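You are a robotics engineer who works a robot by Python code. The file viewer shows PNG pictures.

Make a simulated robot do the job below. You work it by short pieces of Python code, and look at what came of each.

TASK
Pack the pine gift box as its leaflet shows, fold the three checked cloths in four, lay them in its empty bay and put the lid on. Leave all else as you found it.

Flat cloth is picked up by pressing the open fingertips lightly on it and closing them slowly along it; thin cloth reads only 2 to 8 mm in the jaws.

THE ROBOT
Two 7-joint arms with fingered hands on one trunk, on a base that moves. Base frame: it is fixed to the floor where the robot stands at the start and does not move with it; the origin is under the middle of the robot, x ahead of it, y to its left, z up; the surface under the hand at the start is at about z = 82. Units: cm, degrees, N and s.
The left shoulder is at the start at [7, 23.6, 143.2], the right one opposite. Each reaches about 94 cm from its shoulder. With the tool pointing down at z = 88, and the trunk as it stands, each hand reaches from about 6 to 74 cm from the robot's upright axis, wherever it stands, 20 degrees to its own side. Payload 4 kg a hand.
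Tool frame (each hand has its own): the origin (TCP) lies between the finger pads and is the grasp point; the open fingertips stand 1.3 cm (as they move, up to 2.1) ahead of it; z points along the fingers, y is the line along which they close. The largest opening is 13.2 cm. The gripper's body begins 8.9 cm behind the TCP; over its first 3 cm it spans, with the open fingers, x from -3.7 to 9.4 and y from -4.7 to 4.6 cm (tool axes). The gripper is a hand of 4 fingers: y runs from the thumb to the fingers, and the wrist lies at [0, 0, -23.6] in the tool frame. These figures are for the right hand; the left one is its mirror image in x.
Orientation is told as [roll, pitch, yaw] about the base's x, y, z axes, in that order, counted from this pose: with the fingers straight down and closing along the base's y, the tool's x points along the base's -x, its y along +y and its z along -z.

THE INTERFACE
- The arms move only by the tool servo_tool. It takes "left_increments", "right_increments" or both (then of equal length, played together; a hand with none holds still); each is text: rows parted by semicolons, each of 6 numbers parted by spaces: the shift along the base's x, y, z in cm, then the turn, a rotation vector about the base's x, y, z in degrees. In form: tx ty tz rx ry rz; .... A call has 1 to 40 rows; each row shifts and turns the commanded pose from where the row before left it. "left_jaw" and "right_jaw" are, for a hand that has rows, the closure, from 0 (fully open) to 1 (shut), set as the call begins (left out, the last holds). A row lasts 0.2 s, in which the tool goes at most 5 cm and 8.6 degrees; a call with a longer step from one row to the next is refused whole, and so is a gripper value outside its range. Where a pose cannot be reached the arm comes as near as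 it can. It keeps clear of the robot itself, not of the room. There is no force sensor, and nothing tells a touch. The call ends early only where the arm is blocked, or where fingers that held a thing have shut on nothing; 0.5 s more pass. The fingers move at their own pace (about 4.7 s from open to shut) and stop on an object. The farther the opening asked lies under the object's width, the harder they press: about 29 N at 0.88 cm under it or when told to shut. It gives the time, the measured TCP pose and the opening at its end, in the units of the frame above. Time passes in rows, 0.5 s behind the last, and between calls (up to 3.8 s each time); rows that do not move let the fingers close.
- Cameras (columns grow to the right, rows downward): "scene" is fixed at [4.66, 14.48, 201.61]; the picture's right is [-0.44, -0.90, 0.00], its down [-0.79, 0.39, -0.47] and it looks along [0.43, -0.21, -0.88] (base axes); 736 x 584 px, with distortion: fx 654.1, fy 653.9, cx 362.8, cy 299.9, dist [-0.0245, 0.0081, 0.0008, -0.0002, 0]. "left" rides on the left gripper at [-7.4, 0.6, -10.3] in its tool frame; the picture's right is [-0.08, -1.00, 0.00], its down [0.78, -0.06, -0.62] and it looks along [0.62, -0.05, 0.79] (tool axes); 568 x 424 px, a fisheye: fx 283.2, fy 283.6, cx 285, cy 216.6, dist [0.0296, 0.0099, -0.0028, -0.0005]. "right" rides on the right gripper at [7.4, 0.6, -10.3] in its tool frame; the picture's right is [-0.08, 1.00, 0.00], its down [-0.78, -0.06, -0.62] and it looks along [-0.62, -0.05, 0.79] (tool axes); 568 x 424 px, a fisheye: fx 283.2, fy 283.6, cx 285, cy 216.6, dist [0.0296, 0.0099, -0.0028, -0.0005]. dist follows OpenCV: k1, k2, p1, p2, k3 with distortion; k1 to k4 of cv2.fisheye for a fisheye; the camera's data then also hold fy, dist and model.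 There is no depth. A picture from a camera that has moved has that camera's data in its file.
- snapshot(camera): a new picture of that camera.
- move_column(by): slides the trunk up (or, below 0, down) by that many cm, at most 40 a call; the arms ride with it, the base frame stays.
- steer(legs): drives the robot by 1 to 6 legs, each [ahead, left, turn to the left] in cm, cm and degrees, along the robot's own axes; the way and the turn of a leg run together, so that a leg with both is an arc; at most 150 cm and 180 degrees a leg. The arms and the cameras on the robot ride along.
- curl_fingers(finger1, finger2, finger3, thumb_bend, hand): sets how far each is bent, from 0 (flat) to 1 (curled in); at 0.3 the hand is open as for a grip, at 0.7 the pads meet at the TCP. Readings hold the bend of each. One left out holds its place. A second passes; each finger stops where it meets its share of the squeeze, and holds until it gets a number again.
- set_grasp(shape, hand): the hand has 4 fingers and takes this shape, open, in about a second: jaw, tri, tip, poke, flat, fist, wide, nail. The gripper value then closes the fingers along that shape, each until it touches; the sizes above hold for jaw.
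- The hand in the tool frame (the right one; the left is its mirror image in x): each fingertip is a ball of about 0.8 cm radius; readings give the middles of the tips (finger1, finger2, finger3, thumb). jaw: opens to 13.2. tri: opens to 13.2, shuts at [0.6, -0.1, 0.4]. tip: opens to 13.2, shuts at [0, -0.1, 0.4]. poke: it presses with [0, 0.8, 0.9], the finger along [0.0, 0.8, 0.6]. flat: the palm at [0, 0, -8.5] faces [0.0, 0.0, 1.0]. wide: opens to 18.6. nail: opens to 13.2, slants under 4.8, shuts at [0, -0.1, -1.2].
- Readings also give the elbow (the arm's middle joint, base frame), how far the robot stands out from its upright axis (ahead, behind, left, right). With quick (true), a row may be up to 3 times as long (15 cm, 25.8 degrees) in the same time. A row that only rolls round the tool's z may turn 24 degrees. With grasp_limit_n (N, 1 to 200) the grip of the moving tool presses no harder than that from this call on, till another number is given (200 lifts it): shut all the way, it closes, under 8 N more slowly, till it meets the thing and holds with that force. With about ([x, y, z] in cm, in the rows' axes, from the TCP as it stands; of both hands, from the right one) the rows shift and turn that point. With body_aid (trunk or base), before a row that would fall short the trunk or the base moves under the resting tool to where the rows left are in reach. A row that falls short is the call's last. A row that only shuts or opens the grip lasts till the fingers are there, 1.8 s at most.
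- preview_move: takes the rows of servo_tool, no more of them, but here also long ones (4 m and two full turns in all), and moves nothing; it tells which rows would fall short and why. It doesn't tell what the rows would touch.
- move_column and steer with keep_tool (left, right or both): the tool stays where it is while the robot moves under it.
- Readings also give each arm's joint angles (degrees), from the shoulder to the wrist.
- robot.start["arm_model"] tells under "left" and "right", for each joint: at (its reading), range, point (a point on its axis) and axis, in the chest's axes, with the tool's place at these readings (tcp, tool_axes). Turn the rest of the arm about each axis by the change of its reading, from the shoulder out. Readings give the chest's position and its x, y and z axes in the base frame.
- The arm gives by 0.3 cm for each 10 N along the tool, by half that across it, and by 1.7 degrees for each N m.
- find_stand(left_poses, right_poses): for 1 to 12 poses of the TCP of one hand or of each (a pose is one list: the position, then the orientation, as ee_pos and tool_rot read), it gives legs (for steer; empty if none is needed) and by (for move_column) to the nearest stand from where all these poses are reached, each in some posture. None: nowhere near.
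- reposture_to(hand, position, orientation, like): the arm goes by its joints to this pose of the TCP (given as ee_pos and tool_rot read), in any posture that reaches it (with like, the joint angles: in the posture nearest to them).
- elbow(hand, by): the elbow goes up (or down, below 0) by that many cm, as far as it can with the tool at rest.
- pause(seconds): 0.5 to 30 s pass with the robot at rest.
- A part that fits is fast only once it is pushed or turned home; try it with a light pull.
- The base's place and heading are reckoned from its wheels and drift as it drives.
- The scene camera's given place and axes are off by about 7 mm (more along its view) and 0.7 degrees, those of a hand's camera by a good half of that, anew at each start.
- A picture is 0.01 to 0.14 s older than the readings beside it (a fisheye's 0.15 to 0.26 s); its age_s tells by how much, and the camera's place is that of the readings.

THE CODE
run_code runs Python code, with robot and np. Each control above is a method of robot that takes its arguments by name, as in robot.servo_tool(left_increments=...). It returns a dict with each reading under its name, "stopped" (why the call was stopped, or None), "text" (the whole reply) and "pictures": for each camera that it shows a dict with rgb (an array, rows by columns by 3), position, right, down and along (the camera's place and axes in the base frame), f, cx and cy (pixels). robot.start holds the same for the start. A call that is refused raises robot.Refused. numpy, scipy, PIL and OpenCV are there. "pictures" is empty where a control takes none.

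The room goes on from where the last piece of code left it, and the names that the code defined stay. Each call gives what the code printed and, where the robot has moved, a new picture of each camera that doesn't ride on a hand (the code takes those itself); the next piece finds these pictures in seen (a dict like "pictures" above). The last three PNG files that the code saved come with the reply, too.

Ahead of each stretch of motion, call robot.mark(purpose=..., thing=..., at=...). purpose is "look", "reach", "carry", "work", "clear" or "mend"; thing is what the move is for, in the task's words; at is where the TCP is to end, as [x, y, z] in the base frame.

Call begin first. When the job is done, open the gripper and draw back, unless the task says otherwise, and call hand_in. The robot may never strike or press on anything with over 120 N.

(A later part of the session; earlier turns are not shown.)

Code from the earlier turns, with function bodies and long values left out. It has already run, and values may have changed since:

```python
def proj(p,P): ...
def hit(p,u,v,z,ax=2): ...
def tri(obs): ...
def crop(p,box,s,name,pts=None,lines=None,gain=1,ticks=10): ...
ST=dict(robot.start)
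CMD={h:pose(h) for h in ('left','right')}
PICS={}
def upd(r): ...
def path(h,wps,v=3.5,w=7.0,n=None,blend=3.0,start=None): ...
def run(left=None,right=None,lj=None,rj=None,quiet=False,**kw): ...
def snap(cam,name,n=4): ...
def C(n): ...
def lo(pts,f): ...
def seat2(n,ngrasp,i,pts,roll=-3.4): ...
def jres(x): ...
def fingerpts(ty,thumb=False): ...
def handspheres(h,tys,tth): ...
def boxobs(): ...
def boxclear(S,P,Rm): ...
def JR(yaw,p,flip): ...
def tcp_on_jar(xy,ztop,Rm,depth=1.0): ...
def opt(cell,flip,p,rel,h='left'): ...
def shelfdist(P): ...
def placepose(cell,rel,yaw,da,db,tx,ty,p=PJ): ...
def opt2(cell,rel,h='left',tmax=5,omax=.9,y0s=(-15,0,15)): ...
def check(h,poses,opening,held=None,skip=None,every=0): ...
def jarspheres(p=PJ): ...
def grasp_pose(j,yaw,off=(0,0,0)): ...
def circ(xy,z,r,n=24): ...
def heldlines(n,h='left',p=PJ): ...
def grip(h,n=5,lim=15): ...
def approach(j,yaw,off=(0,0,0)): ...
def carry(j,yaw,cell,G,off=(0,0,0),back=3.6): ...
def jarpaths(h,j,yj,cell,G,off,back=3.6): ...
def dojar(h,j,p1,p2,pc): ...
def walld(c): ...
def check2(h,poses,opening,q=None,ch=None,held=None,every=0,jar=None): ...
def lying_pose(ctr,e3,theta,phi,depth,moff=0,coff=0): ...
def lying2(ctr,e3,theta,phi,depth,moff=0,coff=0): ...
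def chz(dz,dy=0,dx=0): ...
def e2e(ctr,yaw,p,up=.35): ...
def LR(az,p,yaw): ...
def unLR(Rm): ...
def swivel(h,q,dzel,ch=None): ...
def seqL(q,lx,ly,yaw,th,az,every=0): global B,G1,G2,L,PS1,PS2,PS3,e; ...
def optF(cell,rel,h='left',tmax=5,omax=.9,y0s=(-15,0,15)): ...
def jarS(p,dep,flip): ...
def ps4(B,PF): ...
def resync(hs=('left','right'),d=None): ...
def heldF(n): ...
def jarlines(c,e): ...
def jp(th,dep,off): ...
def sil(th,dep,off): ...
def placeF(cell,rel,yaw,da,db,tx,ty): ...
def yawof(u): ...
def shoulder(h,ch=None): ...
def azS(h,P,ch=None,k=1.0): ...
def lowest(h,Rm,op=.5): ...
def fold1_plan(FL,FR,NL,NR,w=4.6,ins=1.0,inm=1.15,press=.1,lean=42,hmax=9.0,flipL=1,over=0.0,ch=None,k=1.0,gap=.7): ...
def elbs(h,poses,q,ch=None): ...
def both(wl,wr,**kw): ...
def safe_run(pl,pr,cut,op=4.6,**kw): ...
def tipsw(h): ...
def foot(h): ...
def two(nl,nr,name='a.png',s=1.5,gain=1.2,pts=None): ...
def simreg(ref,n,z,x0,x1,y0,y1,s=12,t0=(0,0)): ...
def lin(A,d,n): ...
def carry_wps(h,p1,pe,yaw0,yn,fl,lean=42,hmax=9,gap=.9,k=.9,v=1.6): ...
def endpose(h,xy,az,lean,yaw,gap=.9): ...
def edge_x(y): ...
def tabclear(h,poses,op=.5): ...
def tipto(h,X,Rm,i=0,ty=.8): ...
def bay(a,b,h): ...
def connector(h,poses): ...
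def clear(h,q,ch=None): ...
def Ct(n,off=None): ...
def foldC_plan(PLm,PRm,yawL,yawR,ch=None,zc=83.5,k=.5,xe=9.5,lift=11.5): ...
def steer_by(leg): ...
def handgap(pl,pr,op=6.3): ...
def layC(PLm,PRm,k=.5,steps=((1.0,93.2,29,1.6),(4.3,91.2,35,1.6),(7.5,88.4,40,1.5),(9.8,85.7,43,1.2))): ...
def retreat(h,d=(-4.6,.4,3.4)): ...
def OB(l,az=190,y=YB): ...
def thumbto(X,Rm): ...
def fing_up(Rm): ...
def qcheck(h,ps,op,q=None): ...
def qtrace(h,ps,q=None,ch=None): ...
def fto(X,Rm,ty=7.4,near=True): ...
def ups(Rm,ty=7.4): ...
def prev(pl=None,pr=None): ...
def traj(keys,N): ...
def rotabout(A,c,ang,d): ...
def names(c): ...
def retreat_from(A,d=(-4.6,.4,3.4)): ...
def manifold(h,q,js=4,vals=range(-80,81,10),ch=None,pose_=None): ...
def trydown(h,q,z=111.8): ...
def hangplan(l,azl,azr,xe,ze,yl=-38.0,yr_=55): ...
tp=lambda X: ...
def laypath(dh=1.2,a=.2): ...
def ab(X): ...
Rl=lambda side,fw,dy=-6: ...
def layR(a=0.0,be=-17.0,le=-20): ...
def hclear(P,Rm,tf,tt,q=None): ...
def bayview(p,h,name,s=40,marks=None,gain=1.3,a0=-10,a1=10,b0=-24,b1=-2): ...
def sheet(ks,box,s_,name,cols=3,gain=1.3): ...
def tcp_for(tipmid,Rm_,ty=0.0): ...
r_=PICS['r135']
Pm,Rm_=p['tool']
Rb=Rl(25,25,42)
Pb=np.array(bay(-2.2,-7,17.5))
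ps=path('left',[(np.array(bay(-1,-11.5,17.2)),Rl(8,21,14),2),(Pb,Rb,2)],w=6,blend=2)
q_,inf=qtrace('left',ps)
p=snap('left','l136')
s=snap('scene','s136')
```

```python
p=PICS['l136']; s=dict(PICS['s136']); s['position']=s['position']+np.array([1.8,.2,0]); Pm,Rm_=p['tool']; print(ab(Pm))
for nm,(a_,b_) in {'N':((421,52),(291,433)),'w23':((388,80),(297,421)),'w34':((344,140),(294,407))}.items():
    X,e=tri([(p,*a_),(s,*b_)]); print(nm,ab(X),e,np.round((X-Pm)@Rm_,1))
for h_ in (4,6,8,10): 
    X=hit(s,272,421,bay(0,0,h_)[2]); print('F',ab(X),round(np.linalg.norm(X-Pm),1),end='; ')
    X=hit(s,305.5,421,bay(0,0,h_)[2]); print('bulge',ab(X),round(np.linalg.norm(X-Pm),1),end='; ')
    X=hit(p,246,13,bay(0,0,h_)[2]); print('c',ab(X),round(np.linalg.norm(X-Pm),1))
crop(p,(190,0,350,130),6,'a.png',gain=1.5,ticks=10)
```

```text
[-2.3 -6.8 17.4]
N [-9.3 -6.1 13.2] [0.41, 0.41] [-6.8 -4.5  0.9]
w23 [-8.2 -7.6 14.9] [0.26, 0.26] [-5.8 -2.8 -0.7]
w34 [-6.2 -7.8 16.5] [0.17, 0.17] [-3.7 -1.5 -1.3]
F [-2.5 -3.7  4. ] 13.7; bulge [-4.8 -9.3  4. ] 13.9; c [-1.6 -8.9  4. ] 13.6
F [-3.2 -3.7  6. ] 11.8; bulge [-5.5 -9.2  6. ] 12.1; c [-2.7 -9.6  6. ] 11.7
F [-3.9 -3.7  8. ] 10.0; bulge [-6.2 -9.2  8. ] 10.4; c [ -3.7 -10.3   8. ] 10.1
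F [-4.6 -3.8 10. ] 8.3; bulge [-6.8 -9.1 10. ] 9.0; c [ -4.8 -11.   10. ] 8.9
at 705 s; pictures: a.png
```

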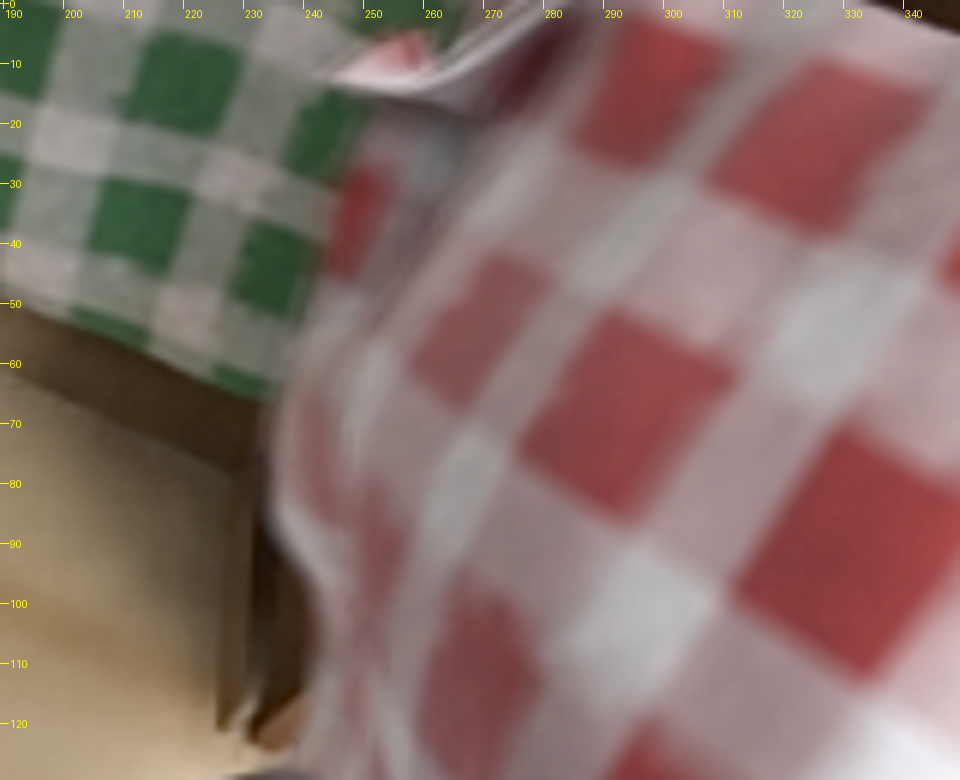

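```python
R1=Rl(22,22,42)
wp=[(np.array(bay(-3.3,-5,21.3)),R1,2.5),(np.array(bay(-5.5,0.5,21.8)),R1,2.5)]
psA=path('left',wp,w=6,blend=2)
q_,inf=qtrace('left',psA); print(len(psA),inf)
wp2=[(np.array(bay(-4.6,-2,18)),Rl(20,21,42),1.6),(np.array(bay(-2.6,-6.5,13.5)),Rl(15,19,40),1.6),(np.array(bay(-.3,-10.8,10.3)),Rl(8,17,36),1.6)]
psB=path('left',wp2,start=psA[-1],w=6,blend=2)
q_,inf=qtrace('left',psB,q_); print(len(psB),inf,min(hclear(P_,R_,2.4,-1.2) for P_,R_ in psB))
print(prev(psA+psB))
```

```text
7 {'q2min': 1, 'lim': 24, 'shelf': 5.9, 'ik': np.float64(0.0), 'end': [9, 5, 48, 108, 13, -87, -117]}
13 {'q2min': -1, 'lim': 22, 'shelf': 6.6, 'ik': np.float64(0.0), 'end': [8, -1, 37, 97, 15, -84, -112]} 5.08
every row is in reach
at 705 s; pictures: scene
```

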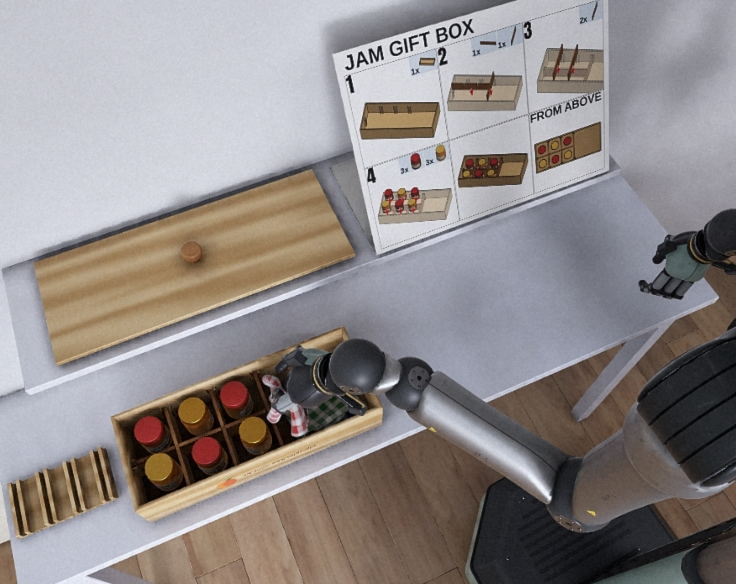

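```python
ps=path('left',wp+wp2,w=6,blend=2)
robot.mark(purpose='mend',thing='red checked cloth',at=[float(v) for v in bay(3.3,-16.3,4.3)])
run(left=ps)
p=snap('left','l137'); s=snap('scene','s137')
crop(p,(130,0,520,340),2.8,'a.png',gain=1.3,ticks=20)
crop(s,(230,350,370,470),7,'b.png',gain=1.2)
```

```text
left [48.54  6.28 93.16] [2.0, 18.5, -147.6] open 2.79 err [-0.02  0.18 -0.17] 0.7 q [7.5, -0.6, 37.3, 97.4, 12.7, -84.4, -108.5] elb [14.49, -20.11, 110.91]
right [ 38.49 -65.86  92.09] [-13.5, -9.3, 51.0] open 3.98 err [-0.01  0.14  0.09] 0.4 q [-17.4, 6.5, 1.9, 121.0, -61.9, -84.2, -76.3] elb [0.1, -72.81, 111.21]
t 708.2 base [0.38, -44.87, -0.3] chest [0.71, -45.11, 145.03] stopped None
at 708 s; pictures: scene, a.png, b.png
```

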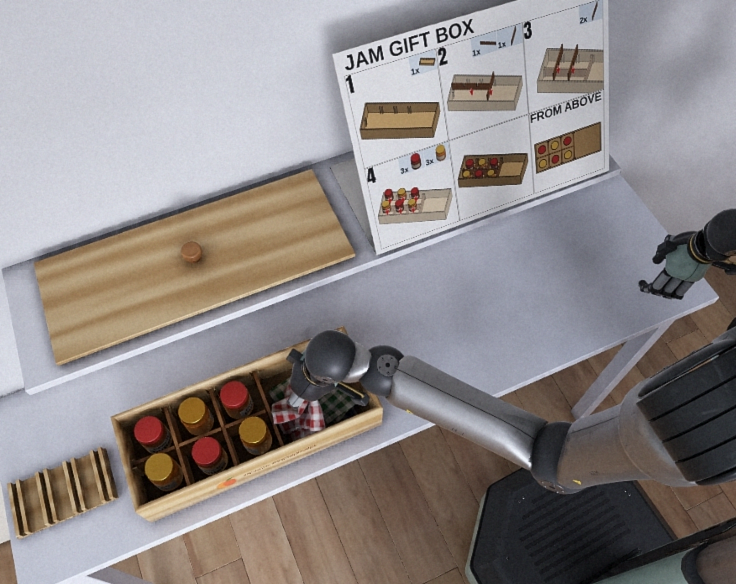

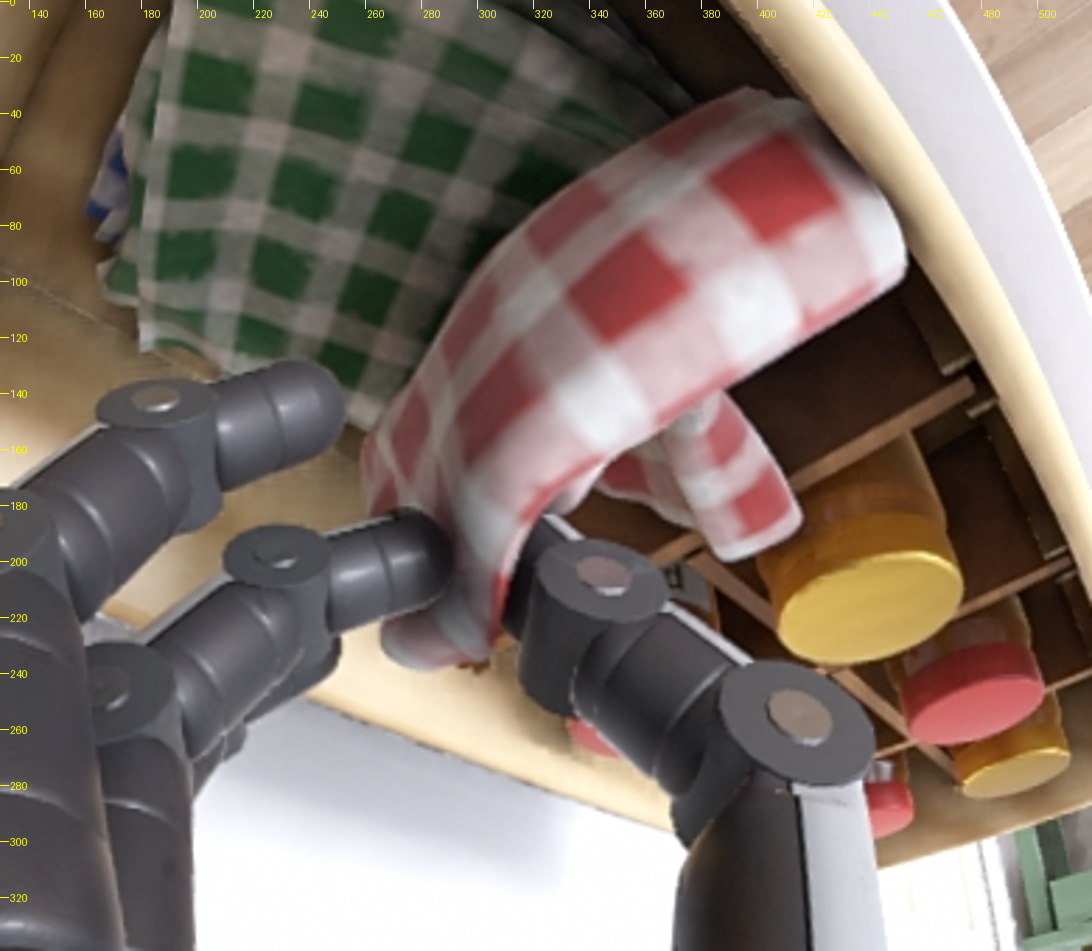

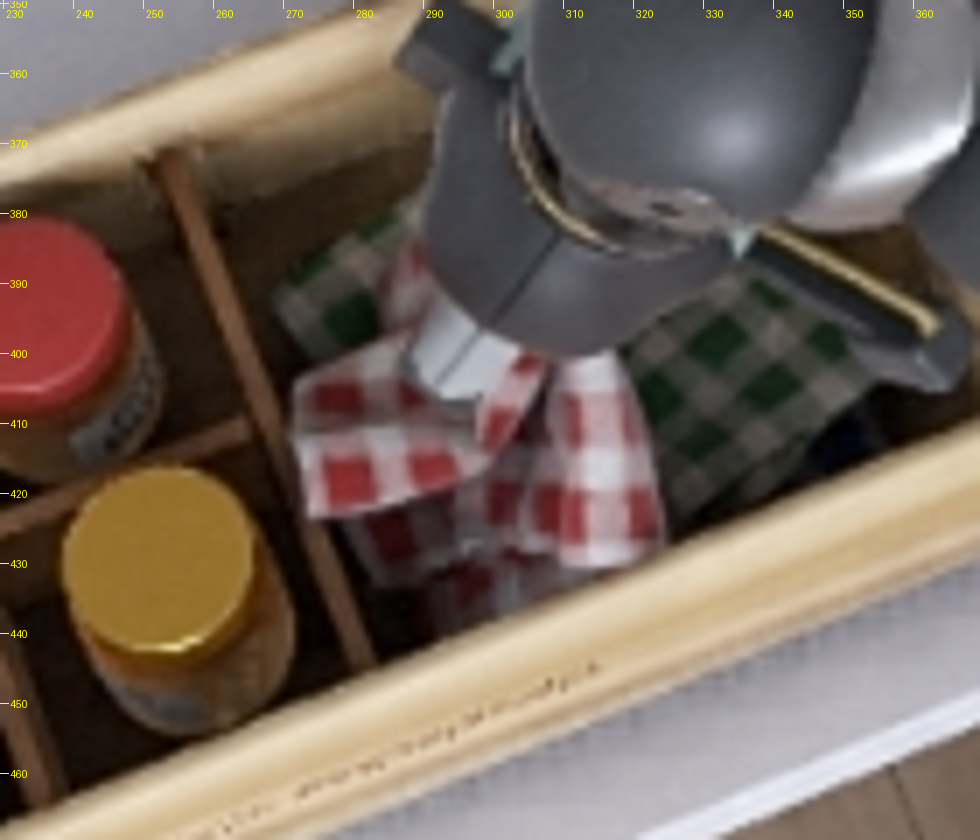

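```python
for sd,fw,dy,a_,b_,h_ in ((-3,16,30,3.3,-16.3,4.6),(-8,16,30,3.3,-16.6,4.6),(-10,16,30,3.3,-17,5),(-10,16,20,3.3,-17,5),(-12,16,40,3.0,-17,5)):
    ps=path('left',[(np.array(bay(1.8,-14,7.3)),Rl(1,16,34),1.4),(np.array(bay(a_,b_,h_))+[0,-.2,0],Rl(sd,fw,dy),1.4)],w=6,blend=2)
    print(sd,fw,dy,b_,len(ps),qtrace('left',ps)[1],min(hclear(P_+[0,.2,-.1],R_,2.4,-1.2) for P_,R_ in ps))
```

```text
-3 16 30 -16.3 9 {'q2min': -5, 'lim': 18, 'shelf': 4.9, 'ik': np.float64(0.0), 'end': [15, -5, 43, 84, 8, -82, -113]} -0.27
-8 16 30 -16.6 9 {'q2min': -6, 'lim': 17, 'shelf': 5.0, 'ik': np.float64(0.0), 'end': [19, -6, 49, 82, 6, -86, -115]} -0.18
-10 16 30 -17 9 {'q2min': -6, 'lim': 17, 'shelf': 5.0, 'ik': np.float64(0.0), 'end': [20, -6, 50, 82, 6, -87, -116]} -0.5
-10 16 20 -17 9 {'q2min': -6, 'lim': 17, 'shelf': 5.1, 'ik': np.float64(0.0), 'end': [19, -6, 51, 82, 1, -87, -122]} -0.45
-12 16 40 -17 9 {'q2min': -6, 'lim': 17, 'shelf': 5.0, 'ik': np.float64(0.0), 'end': [21, -6, 52, 82, 11, -89, -111]} -0.35
at 708 s; pictures: none, as the robot has not moved
```

```python
ps=path('left',[(np.array(bay(1.8,-14,7.5)),Rl(1,16,34),1.4),(np.array(bay(3.4,-15.9,4.7))+[0,-.2,0],Rl(-8,16,30),1.4)],w=6,blend=2)
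print(qtrace('left',ps)[1],min(hclear(P_+[0,.2,-.1],R_,2.4,-1.2) for P_,R_ in ps))
run(left=ps)
p=snap('left','l138'); s=snap('scene','s138')
crop(p,(130,0,520,340),2.8,'a.png',gain=1.3,ticks=20)
crop(s,(240,335,380,455),7,'b.png',gain=1.3)
```

```text
{'q2min': -5, 'lim': 18, 'shelf': 4.9, 'ik': np.float64(0.0), 'end': [19, -5, 49, 81, 6, -86, -116]} 0.4
left [51.93  0.97 87.63] [14.4, 10.2, -150.5] open 2.71 err [-0.03  0.38 -0.1 ] 0.5 q [18.9, -4.7, 49.1, 81.9, 5.3, -85.9, -114.7] elb [20.71, -22.19, 112.81]
right [ 38.47 -65.81  92.1 ] [-13.5, -9.3, 51.0] open 3.98 err [-0.03  0.19  0.1 ] 0.4 q [-17.4, 6.5, 1.9, 121.0, -61.9, -84.2, -76.3] elb [0.1, -72.81, 111.21]
t 710.6 base [0.38, -44.87, -0.3] chest [0.7, -45.07, 145.03] stopped None
at 711 s; pictures: scene, a.png, b.png
```

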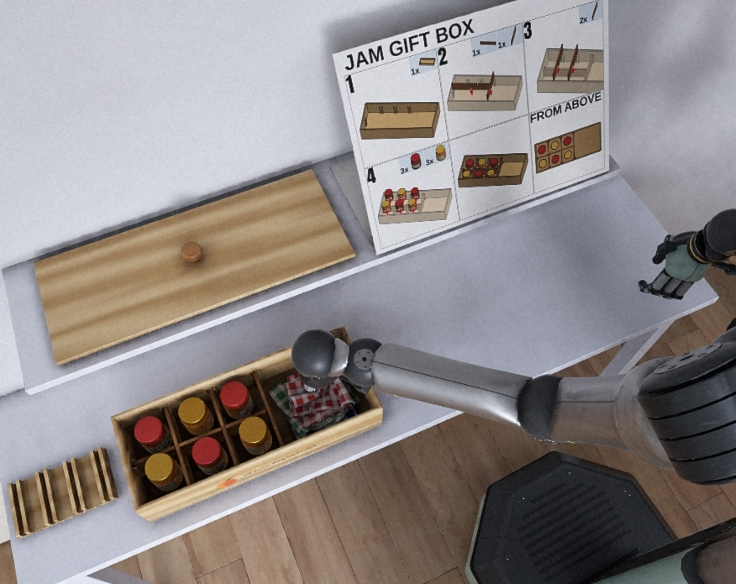

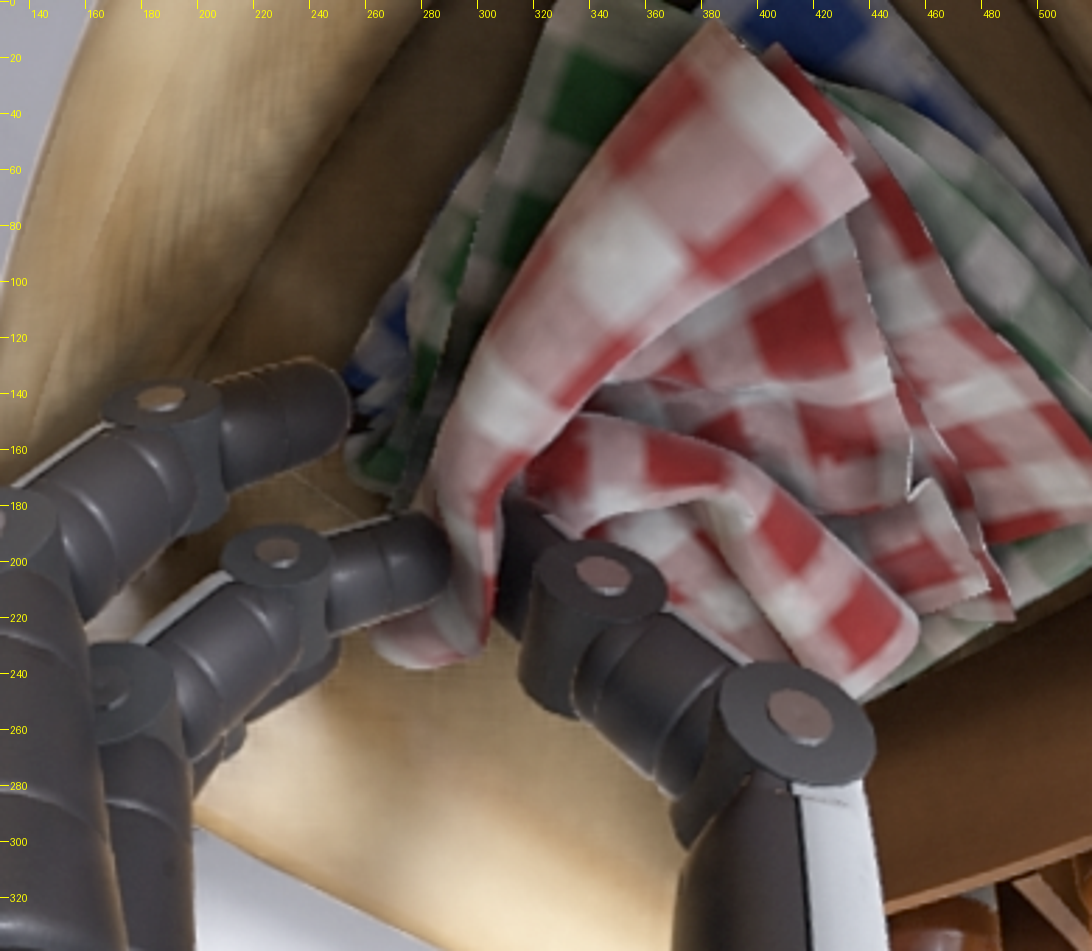

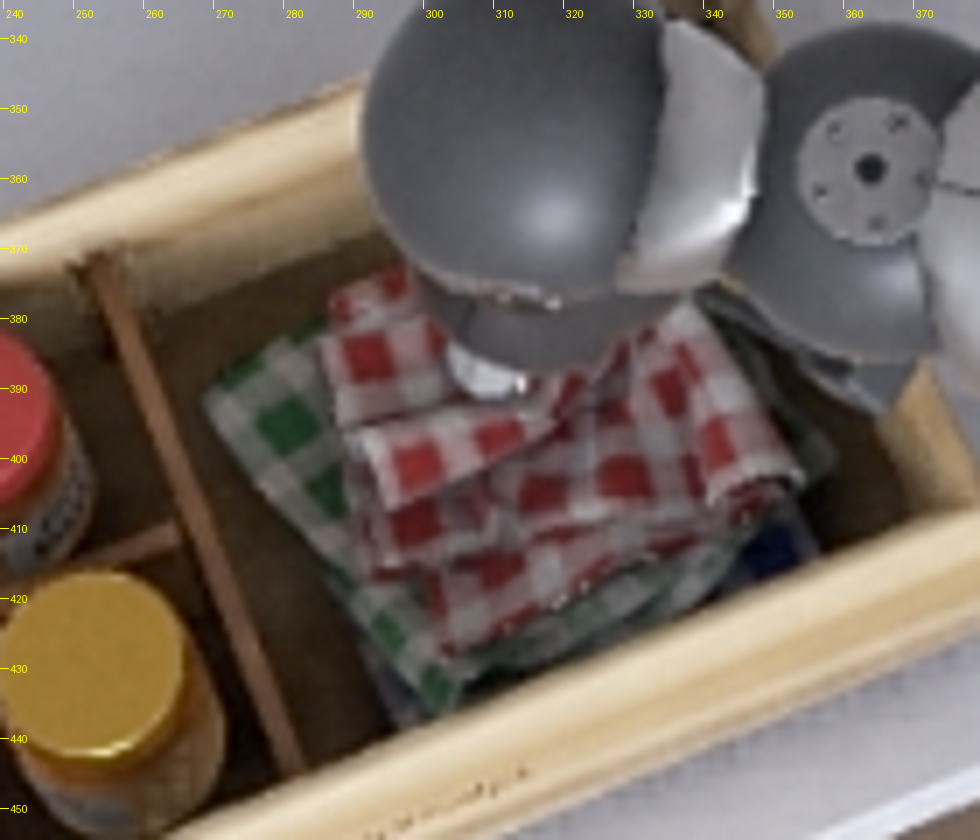

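```python
r=upd(robot.curl_fingers(finger2=.63,thumb_bend=.62,hand='left'))
P0_,R0_=CMD['left']
Ra=Rl(0,14,62); Pa=np.array(bay(1.0,-11.5,10.5))
ps=path('left',[(P0_-R0_[:,2]*3.5,R0_,1.6),(Pa,Ra,2)],blend=2)
print(qtrace('left',ps)[1],min(hclear(P_+[0,.3,-.1],R_,2.4,-2) for P_,R_ in ps))
robot.mark(purpose='mend',thing='red checked cloth',at=[float(v) for v in Pa])
run(left=ps)
p=snap('left','l139'); s=snap('scene','s139')
crop(p,(150,0,490,300),3.2,'a.png',gain=1.3,ticks=20)
bayview(p,2.5,'b.png',s=44)
crop(s,(240,335,380,455),7,'c.png',gain=1.3)
```

```text
{'q2min': -5, 'lim': 18, 'shelf': 4.6, 'ik': np.float64(0.0), 'end': [15, 1, 39, 91, 21, -92, -91]} 0.51
left [49.87  5.49 93.42] [11.5, 7.0, -120.3] open 3.65 err [ 0.05  0.17 -0.11] 0.6 q [14.1, 1.7, 38.2, 90.9, 20.3, -92.3, -89.5] elb [18.31, -18.71, 112.0]
right [ 38.49 -65.85  92.1 ] [-13.5, -9.3, 51.0] open 3.98 err [-0.01  0.15  0.1 ] 0.4 q [-17.4, 6.5, 1.9, 121.0, -61.9, -84.2, -76.3] elb [0.1, -72.81, 111.21]
t 714.4 base [0.38, -44.87, -0.3] chest [0.72, -45.12, 145.03] stopped None
at 714 s; pictures: scene, a.png, b.png, c.png
```

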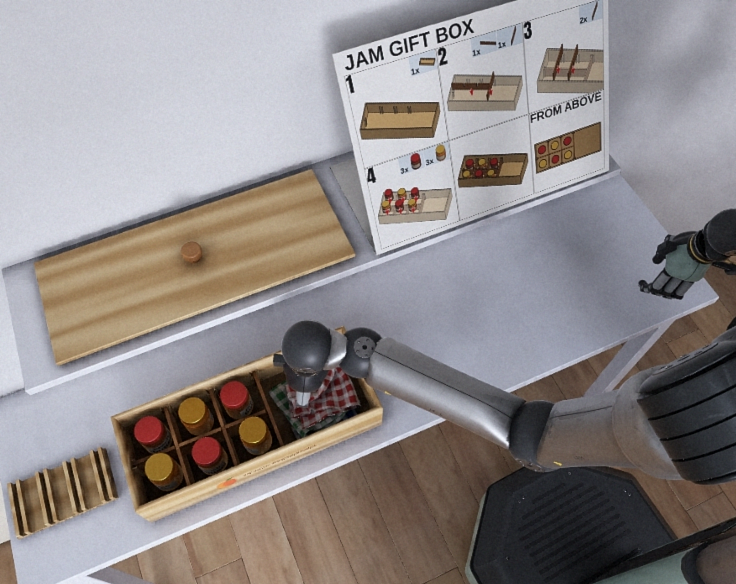

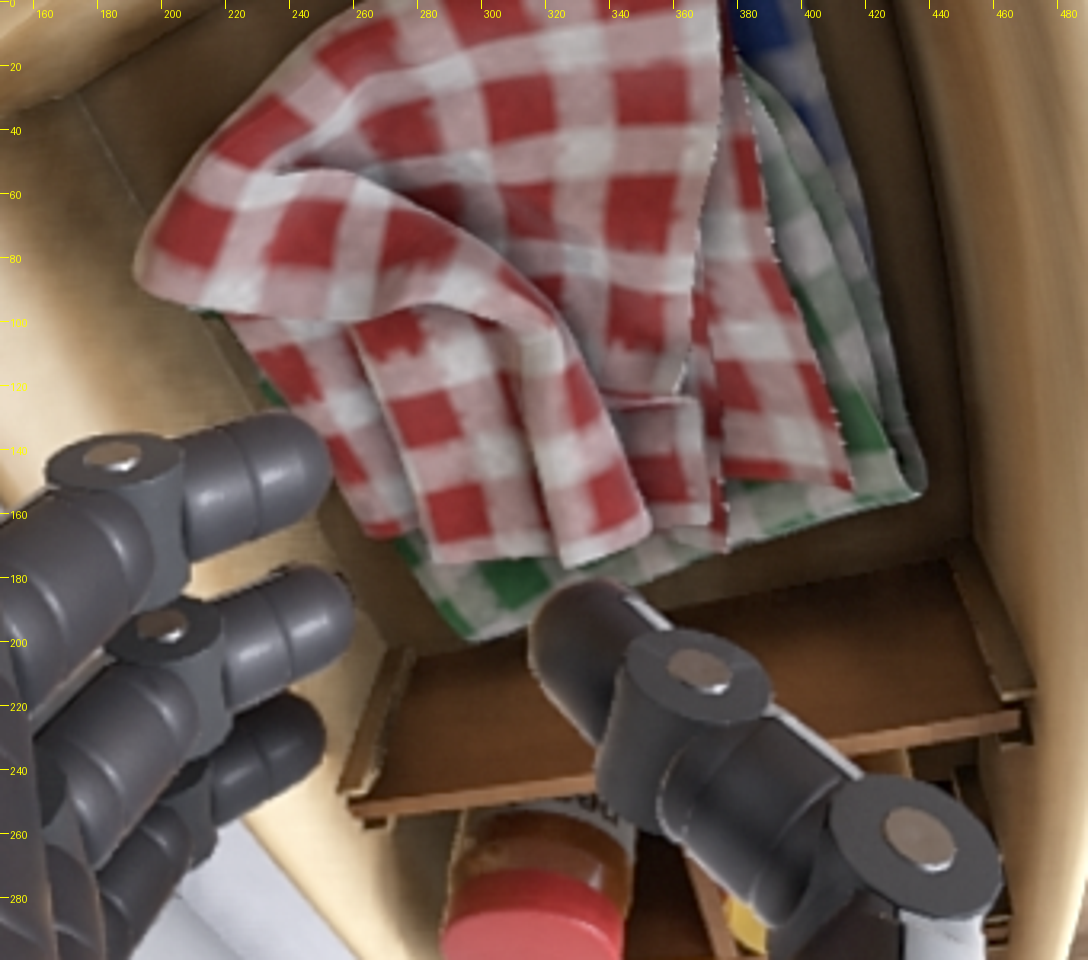

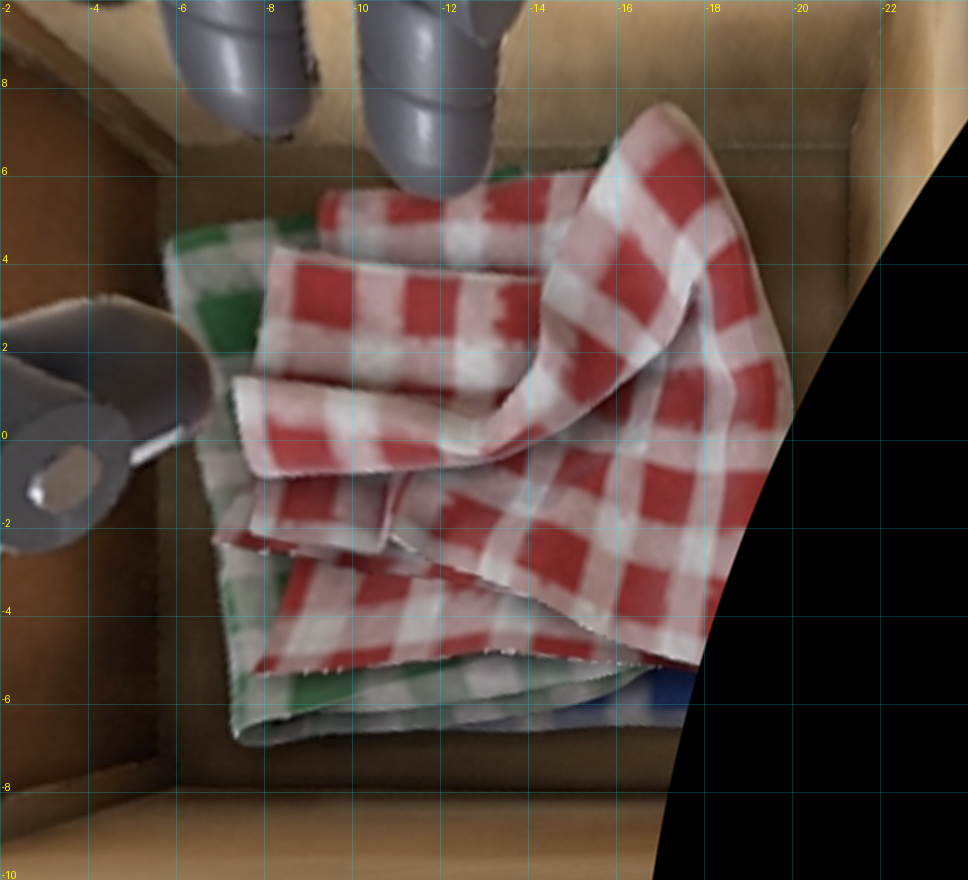

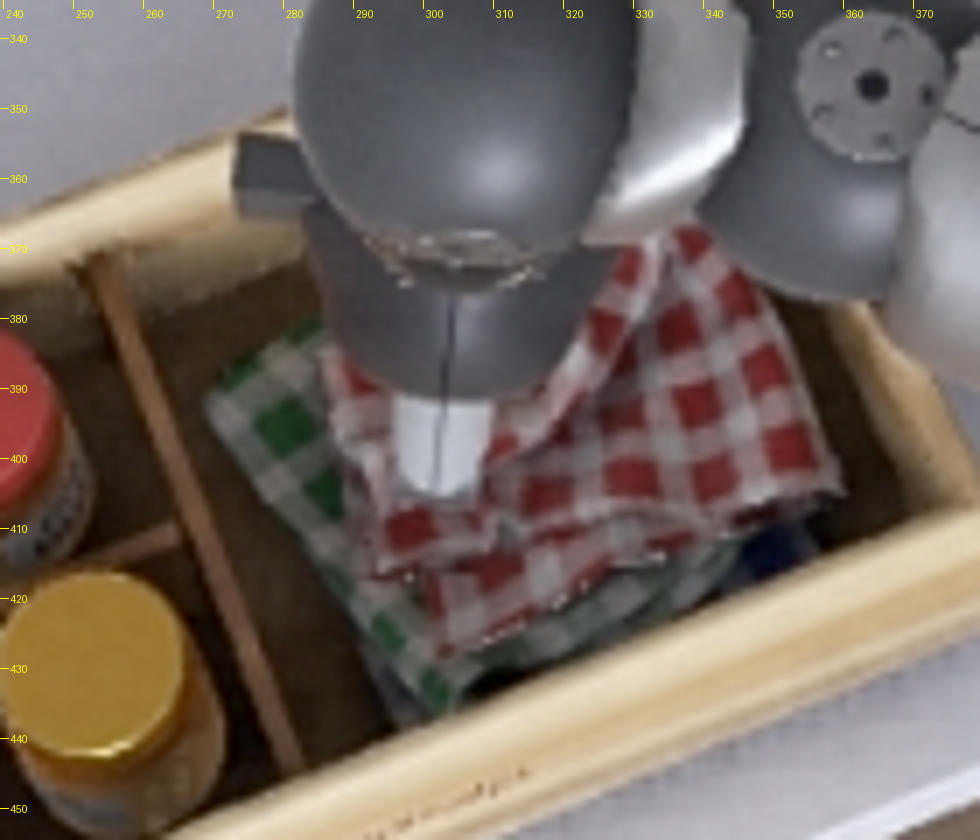

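```python
p=snap('left','l139b',n=10)
crop(p,(215,60,425,200),5.5,'a.png',gain=1.3,ticks=10)
crop(PICS['l138'],(330,130,510,260),6,'b.png',gain=1.4,ticks=10)
crop(PICS['s138'],(275,365,335,435),14,'c.png',gain=1.4,ticks=10)
print(ab(p['position']),ab(PICS['l138']['position']))
```

```text
[ -4.1 -18.4  19.6] [ -5.3 -19.   13.2]
at 714 s; pictures: a.png, b.png, c.png
```

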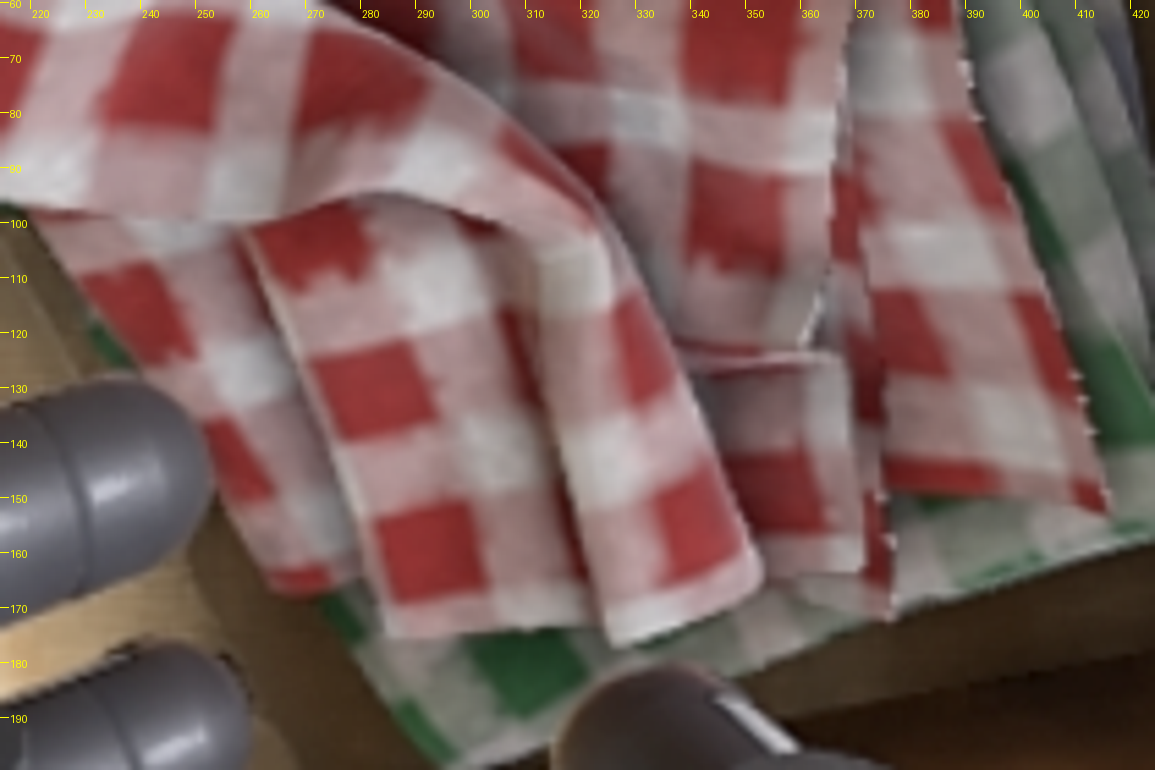

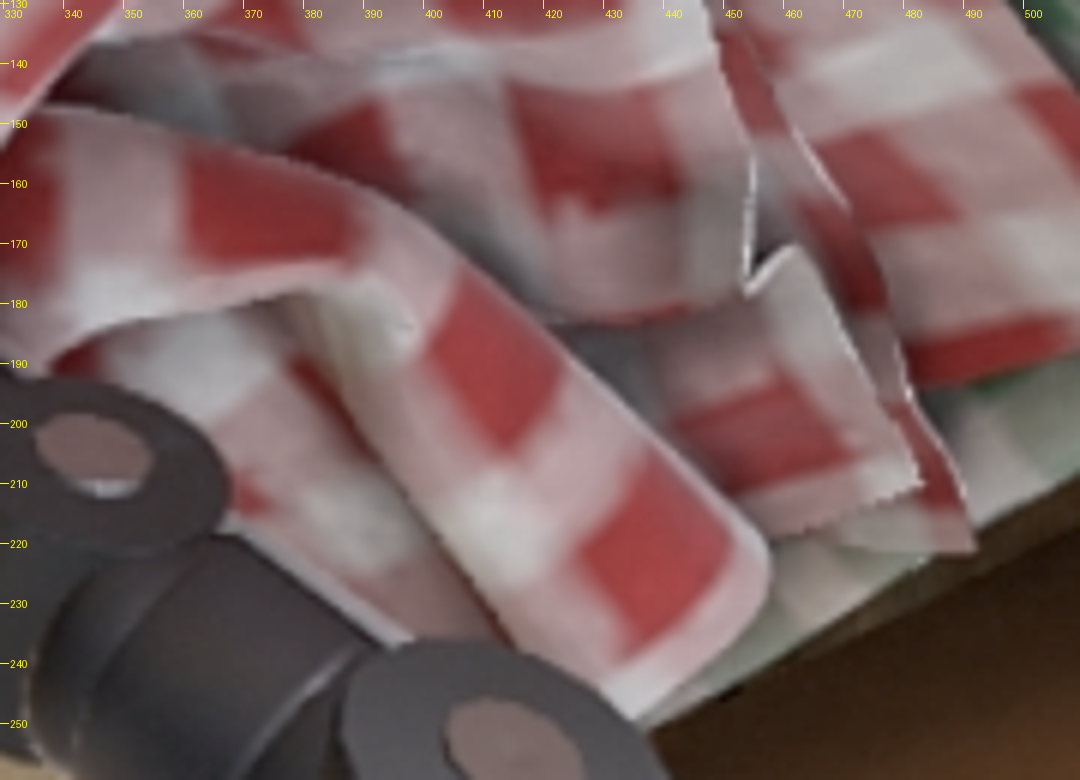

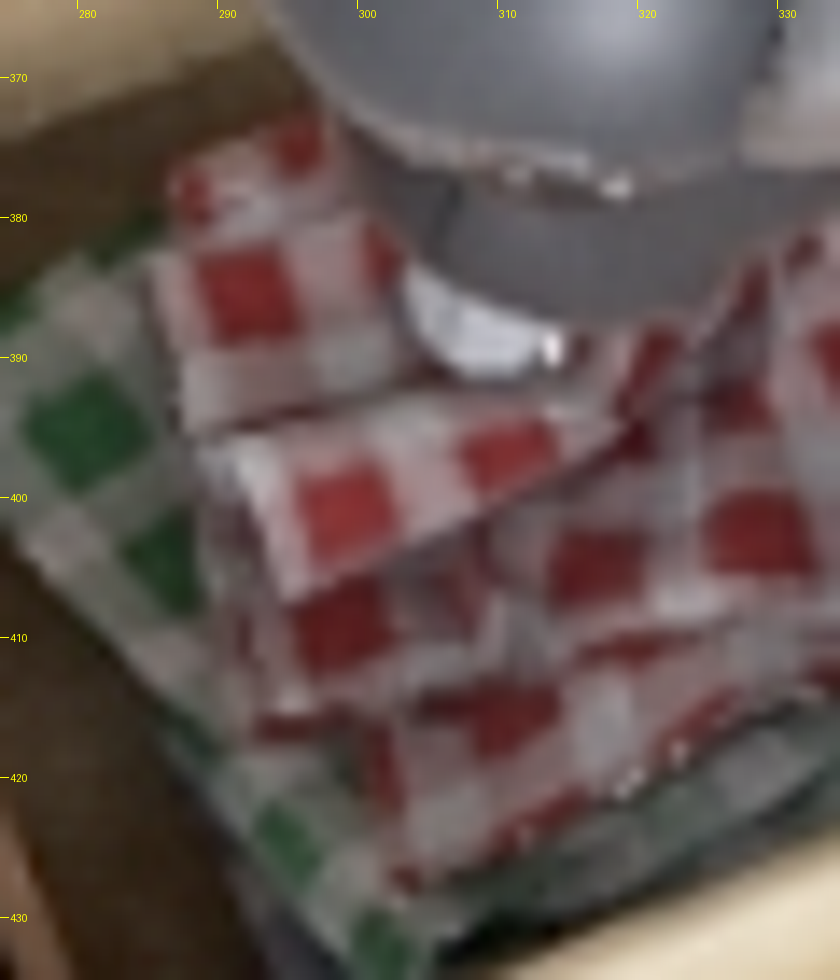

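```python
pA,pB=PICS['l138'],PICS['l139b']; s=dict(PICS['s138']); s['position']=s['position']+np.array([1.8,.2,0])
pr={'tube red1':((437,221),(343,153),(299,401)),'tube red2':((412,190),(332,122),(311,397)),'tube wh':((412,219),(323,144),(303,394.5)),'tube endfar':((435,250),(326,176),(290,396.5)),'tube endnear':((457,228),(352,163),(295,407)),
'piece wh1':((388,214),(305,143),(299.5,390.5)),'piece wh2':((360,190),(294,108),None),'piece red1':(None,(291,160),(292,385.5)),'piece cor':(None,(285,175),(285.5,383)),'far red':(None,(270,165),(288,378.5)),
'row1 last':((457,202),(353,150),(299,409)),'corner top':((483,211),(371,163),(294,414.5)),'corner2':((492,221),(376,172),(292.5,417)),'corner3':(None,(416,153),(303,428)),'row1 b':((427,154),(348,100),(317,405)),'greenFL':(None,(296,199),(268.5,391.5))}
for k,(a_,b_,c_) in pr.items():
    out=[]
    if a_: X,e=tri([(pA,*a_),(pB,*b_)]); out+=['LL',ab(X).tolist(),e[0]]
    if c_: X,e=tri([(s,*c_),(pB,*b_)]); out+=['LS',ab(X).tolist(),e[0]]
    print(k,*out)
```

```text
tube red1 LL [-0.4, -9.5, 3.2] 0.15 LS [-0.6, -9.6, 3.5] 0.02
tube red2 LL [-0.4, -11.6, 2.8] 0.09 LS [-0.7, -11.9, 3.5] 0.07
tube wh LL [0.6, -10.4, 3.1] 0.06 LS [0.3, -10.7, 3.7] 0.09
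tube endfar LL [1.0, -7.9, 3.3] 0.11 LS [0.8, -8.3, 3.8] 0.12
tube endnear LL [-0.9, -8.5, 3.3] 0.03 LS [-1.1, -8.5, 3.1] 0.2
piece wh1 LL [2.4, -10.0, 1.4] 0.14 LS [1.8, -10.4, 2.4] 0.12
piece wh2 LL [1.6, -13.2, 2.7] 0.05
piece red1 LS [3.3, -9.4, 2.5] 0.13
piece cor LS [4.1, -8.5, 2.8] 0.13
far red LS [5.1, -9.3, 2.1] 0.2
row1 last LL [-1.0, -8.3, 1.3] 0.1 LS [-1.3, -9.0, 2.2] 0.28
corner top LL [-2.0, -7.2, 1.8] 0.06 LS [-2.2, -7.8, 2.5] 0.16
corner2 LL [-2.3, -6.7, 2.3] 0.04 LS [-2.6, -7.3, 3.0] 0.29
corner3 LS [-5.4, -8.4, 3.2] 0.23
row1 b LL [-1.8, -12.4, 2.1] 0.04 LS [-1.9, -12.4, 1.8] 0.15
greenFL LS [4.6, -5.0, 1.2] 0.41
at 714 s; pictures: none, as the robot has not moved
```

```python
D_=sorted({(round(float(t[1]),1),round(float(t[2]),1)) for k in PICS if 'tips' in PICS[k] and k[0]=='l' for t in PICS[k]['tips'][[1,3]]})
print(D_)
for sd in (0,6):
  for fw in (0,4,8):
    for dy in (80,90):
        Rg=Rl(sd,fw,dy); Pg=np.array(bay(-1.9,-10.4,2.6))-Rg@[0,-1.1,.4]
        Pe=np.array(bay(-1.9,-10.4,2.6))-Rg@[0,-3.7,.4]
        ps=path('left',[(Pg+[0,0,3],Rg),(Pg,Rg),(Pe,Rg)])
        print(sd,fw,dy,qtrace('left',ps)[1],hclear(Pg,Rg,1.0,-1.1),hclear(Pe,Rg,3.5,-3.7),hclear(Pg,Rg,6.1,-1.1),qtrace('left',ps[:-4])[1]['shelf'])
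```

```text
[(-7.7, 0.4), (-7.6, 0.4), (-7.6, 0.5), (-7.5, 0.4), (-6.1, 0.3), (-6.0, 0.4), (-5.7, 0.4), (-5.0, 0.3), (-4.9, 0.5), (-4.5, 0.3), (-4.5, 0.4), (-4.4, 0.3), (-4.2, 0.4), (-4.1, 0.3), (-4.1, 0.4), (-4.0, 0.3), (-3.9, 0.4), (-3.8, 0.3), (-3.7, 0.4), (-3.4, 0.4), (-3.3, 0.4), (-3.1, 0.3), (-3.0, 0.4), (-2.9, 0.2), (-2.9, 0.4), (-2.9, 0.5), (-2.8, 0.4), (-2.7, 0.3), (-2.7, 0.5), (-2.6, 0.4), (-2.5, 0.3), (-2.5, 0.4), (-2.4, 0.3), (-2.3, 0.2), (-2.0, 0.3), (-1.9, 0.3), (-1.7, 0.2), (-1.6, 0.4), (-1.5, 0.4), (-1.4, 0.3), (-1.3, 0.4), (-1.3, 0.5), (-1.2, 0.3), (-1.2, 0.4), (-1.1, 0.3), (-1.1, 0.4), (-1.0, 0.2), (-1.0, 0.3), (-1.0, 0.4), (-1.0, 0.5), (-0.9, 0.2), (-0.9, 0.3), (-0.8, 0.2), (-0.8, 0.3), (-0.1, -0.2), (-0.0, -0.2), (0.3, 0.6), (0.5, 0.1), (0.6, 0.1), (0.6, 0.3), (0.7, 0.1), (0.7, 0.3), (0.7, 0.4), (0.7, 0.5), (0.7, 0.6), (0.7, 0.8), (0.8, 0.3), (0.8, 0.4), (0.8, 0.5), (0.8, 0.6), (1.0, 0.5), (1.1, 0.5), (1.2, 0.5), (1.3, 0.5), (1.6, 0.5), (1.7, 0.5), (1.9, 0.5), (2.0, 0.6), (2.1, 0.4), (2.3, 0.5), (2.3, 0.6), (2.4, 0.5), (2.5, 0.5), (2.6, 0.5), (2.6, 0.6), (2.7, 0.4), (2.8, 0.5), (2.9, 0.5), (3.0, 0.4), (3.1, 0.5), (3.1, 0.6), (3.3, 0.5), (3.5, 0.4), (3.6, 0.5), (3.8, 0.5), (3.8, 0.6), (3.9, 0.5), (4.0, 0.5), (4.1, 0.5), (4.3, 0.5), (4.9, 0.5), (5.2, 0.6), (5.6, 0.6), (5.7, 0.4), (5.8, 0.5), (7.3, 0.5), (7.3, 0.6)]
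0 0 80 {'q2min': 2, 'lim': 22, 'shelf': 2.1, 'ik': np.float64(0.0), 'end': [21, 10, 28, 65, 28, -87, -71]} 1.31 0.13 1.31 2.3
0 0 90 {'q2min': 2, 'lim': 22, 'shelf': 2.1, 'ik': np.float64(0.0), 'end': [22, 10, 28, 63, 32, -87, -65]} 1.25 0.4 1.25 2.1
0 4 80 {'q2min': 2, 'lim': 23, 'shelf': 2.9, 'ik': np.float64(0.0), 'end': [19, 7, 32, 69, 28, -85, -74]} 0.99 0.51 0.99 3.6
0 4 90 {'q2min': 2, 'lim': 23, 'shelf': 2.9, 'ik': np.float64(0.0), 'end': [21, 7, 33, 67, 32, -85, -68]} 0.93 0.77 0.93 3.4
0 8 80 {'q2min': 1, 'lim': 23, 'shelf': 4.0, 'ik': np.float64(0.0), 'end': [19, 4, 37, 73, 27, -83, -77]} 0.68 1.01 0.68 4.7
0 8 90 {'q2min': 1, 'lim': 23, 'shelf': 3.9, 'ik': np.float64(0.0), 'end': [20, 4, 37, 71, 31, -83, -72]} 0.63 1.27 0.63 4.7
6 0 80 {'q2min': 2, 'lim': 23, 'shelf': 2.1, 'ik': np.float64(0.0), 'end': [18, 10, 21, 68, 31, -85, -68]} 1.33 0.1 1.33 2.3
6 0 90 {'q2min': 2, 'lim': 23, 'shelf': 2.1, 'ik': np.float64(0.0), 'end': [19, 10, 22, 66, 35, -84, -62]} 1.28 0.37 1.28 2.1
6 4 80 {'q2min': 2, 'lim': 23, 'shelf': 3.0, 'ik': np.float64(0.0), 'end': [16, 8, 26, 72, 31, -82, -71]} 1.01 0.47 1.01 3.5
6 4 90 {'q2min': 2, 'lim': 23, 'shelf': 2.9, 'ik': np.float64(0.0), 'end': [18, 8, 26, 70, 35, -82, -65]} 0.96 0.74 0.96 3.4
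6 8 80 {'q2min': 1, 'lim': 23, 'shelf': 4.0, 'ik': np.float64(0.0), 'end': [15, 4, 30, 76, 30, -80, -74]} 0.71 0.99 0.71 4.7
6 8 90 {'q2min': 1, 'lim': 23, 'shelf': 3.9, 'ik': np.float64(0.0), 'end': [17, 4, 32, 74, 34, -79, -69]} 0.65 1.16 0.65 4.7
at 714 s; pictures: none, as the robot has not moved
```

```python
Rg=Rl(0,6,98); Pg=np.array(bay(-1.85,-10.8,2.6))-Rg@[0,-1.15,.4]+np.array([.03,-.2,.12])
ps=path('left',[(Pg+[0,0,3.2],Rg,2),(Pg,Rg,.8)],blend=2)
print(len(ps),qtrace('left',ps)[1],min(hclear(P_,R_,1.5,-1.5) for P_,R_ in ps),hclear(Pg,Rg,6.3,-1.1))
robot.mark(purpose='mend',thing='red checked cloth',at=[float(v) for v in Pg])
run(left=ps,lj=.965)
print([ab(t).tolist() for t in tipsw('left')],ST['left_fingertips'])
p=snap('left','l140'); crop(p,(150,0,490,300),3.2,'a.png',gain=1.4,ticks=20)
```

```text
12 {'q2min': 2, 'lim': 23, 'shelf': 3.8, 'ik': np.float64(0.0), 'end': [17, 4, 36, 74, 35, -85, -66]} 0.9 0.95
left [48.2   6.2  86.18] [5.3, -0.5, -84.9] open 0.46 err [ 0.06  0.12 -0.09] 0.8 q [17.6, 4.7, 34.6, 73.7, 40.7, -85.2, -70.2] elb [20.4, -17.01, 113.01]
right [ 38.48 -65.84  92.09] [-13.5, -9.3, 51.0] open 3.98 err [-0.02  0.16  0.09] 0.4 q [-17.4, 6.6, 1.8, 121.0, -61.9, -84.2, -76.2] elb [0.1, -72.81, 111.21]
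t 717.3 base [0.38, -44.87, -0.3] chest [0.73, -45.11, 145.05] stopped None
[[0.7, -12.8, 2.7], [0.4, -10.5, 2.7], [0.0, -8.3, 2.7], [-1.8, -10.9, 2.7]] [[-2.3, 1.01, 0.61], [0.06, 1.05, 0.51], [2.34, 0.99, 0.53], [0.0, -1.17, 0.31]]
at 717 s; pictures: scene, a.png
```

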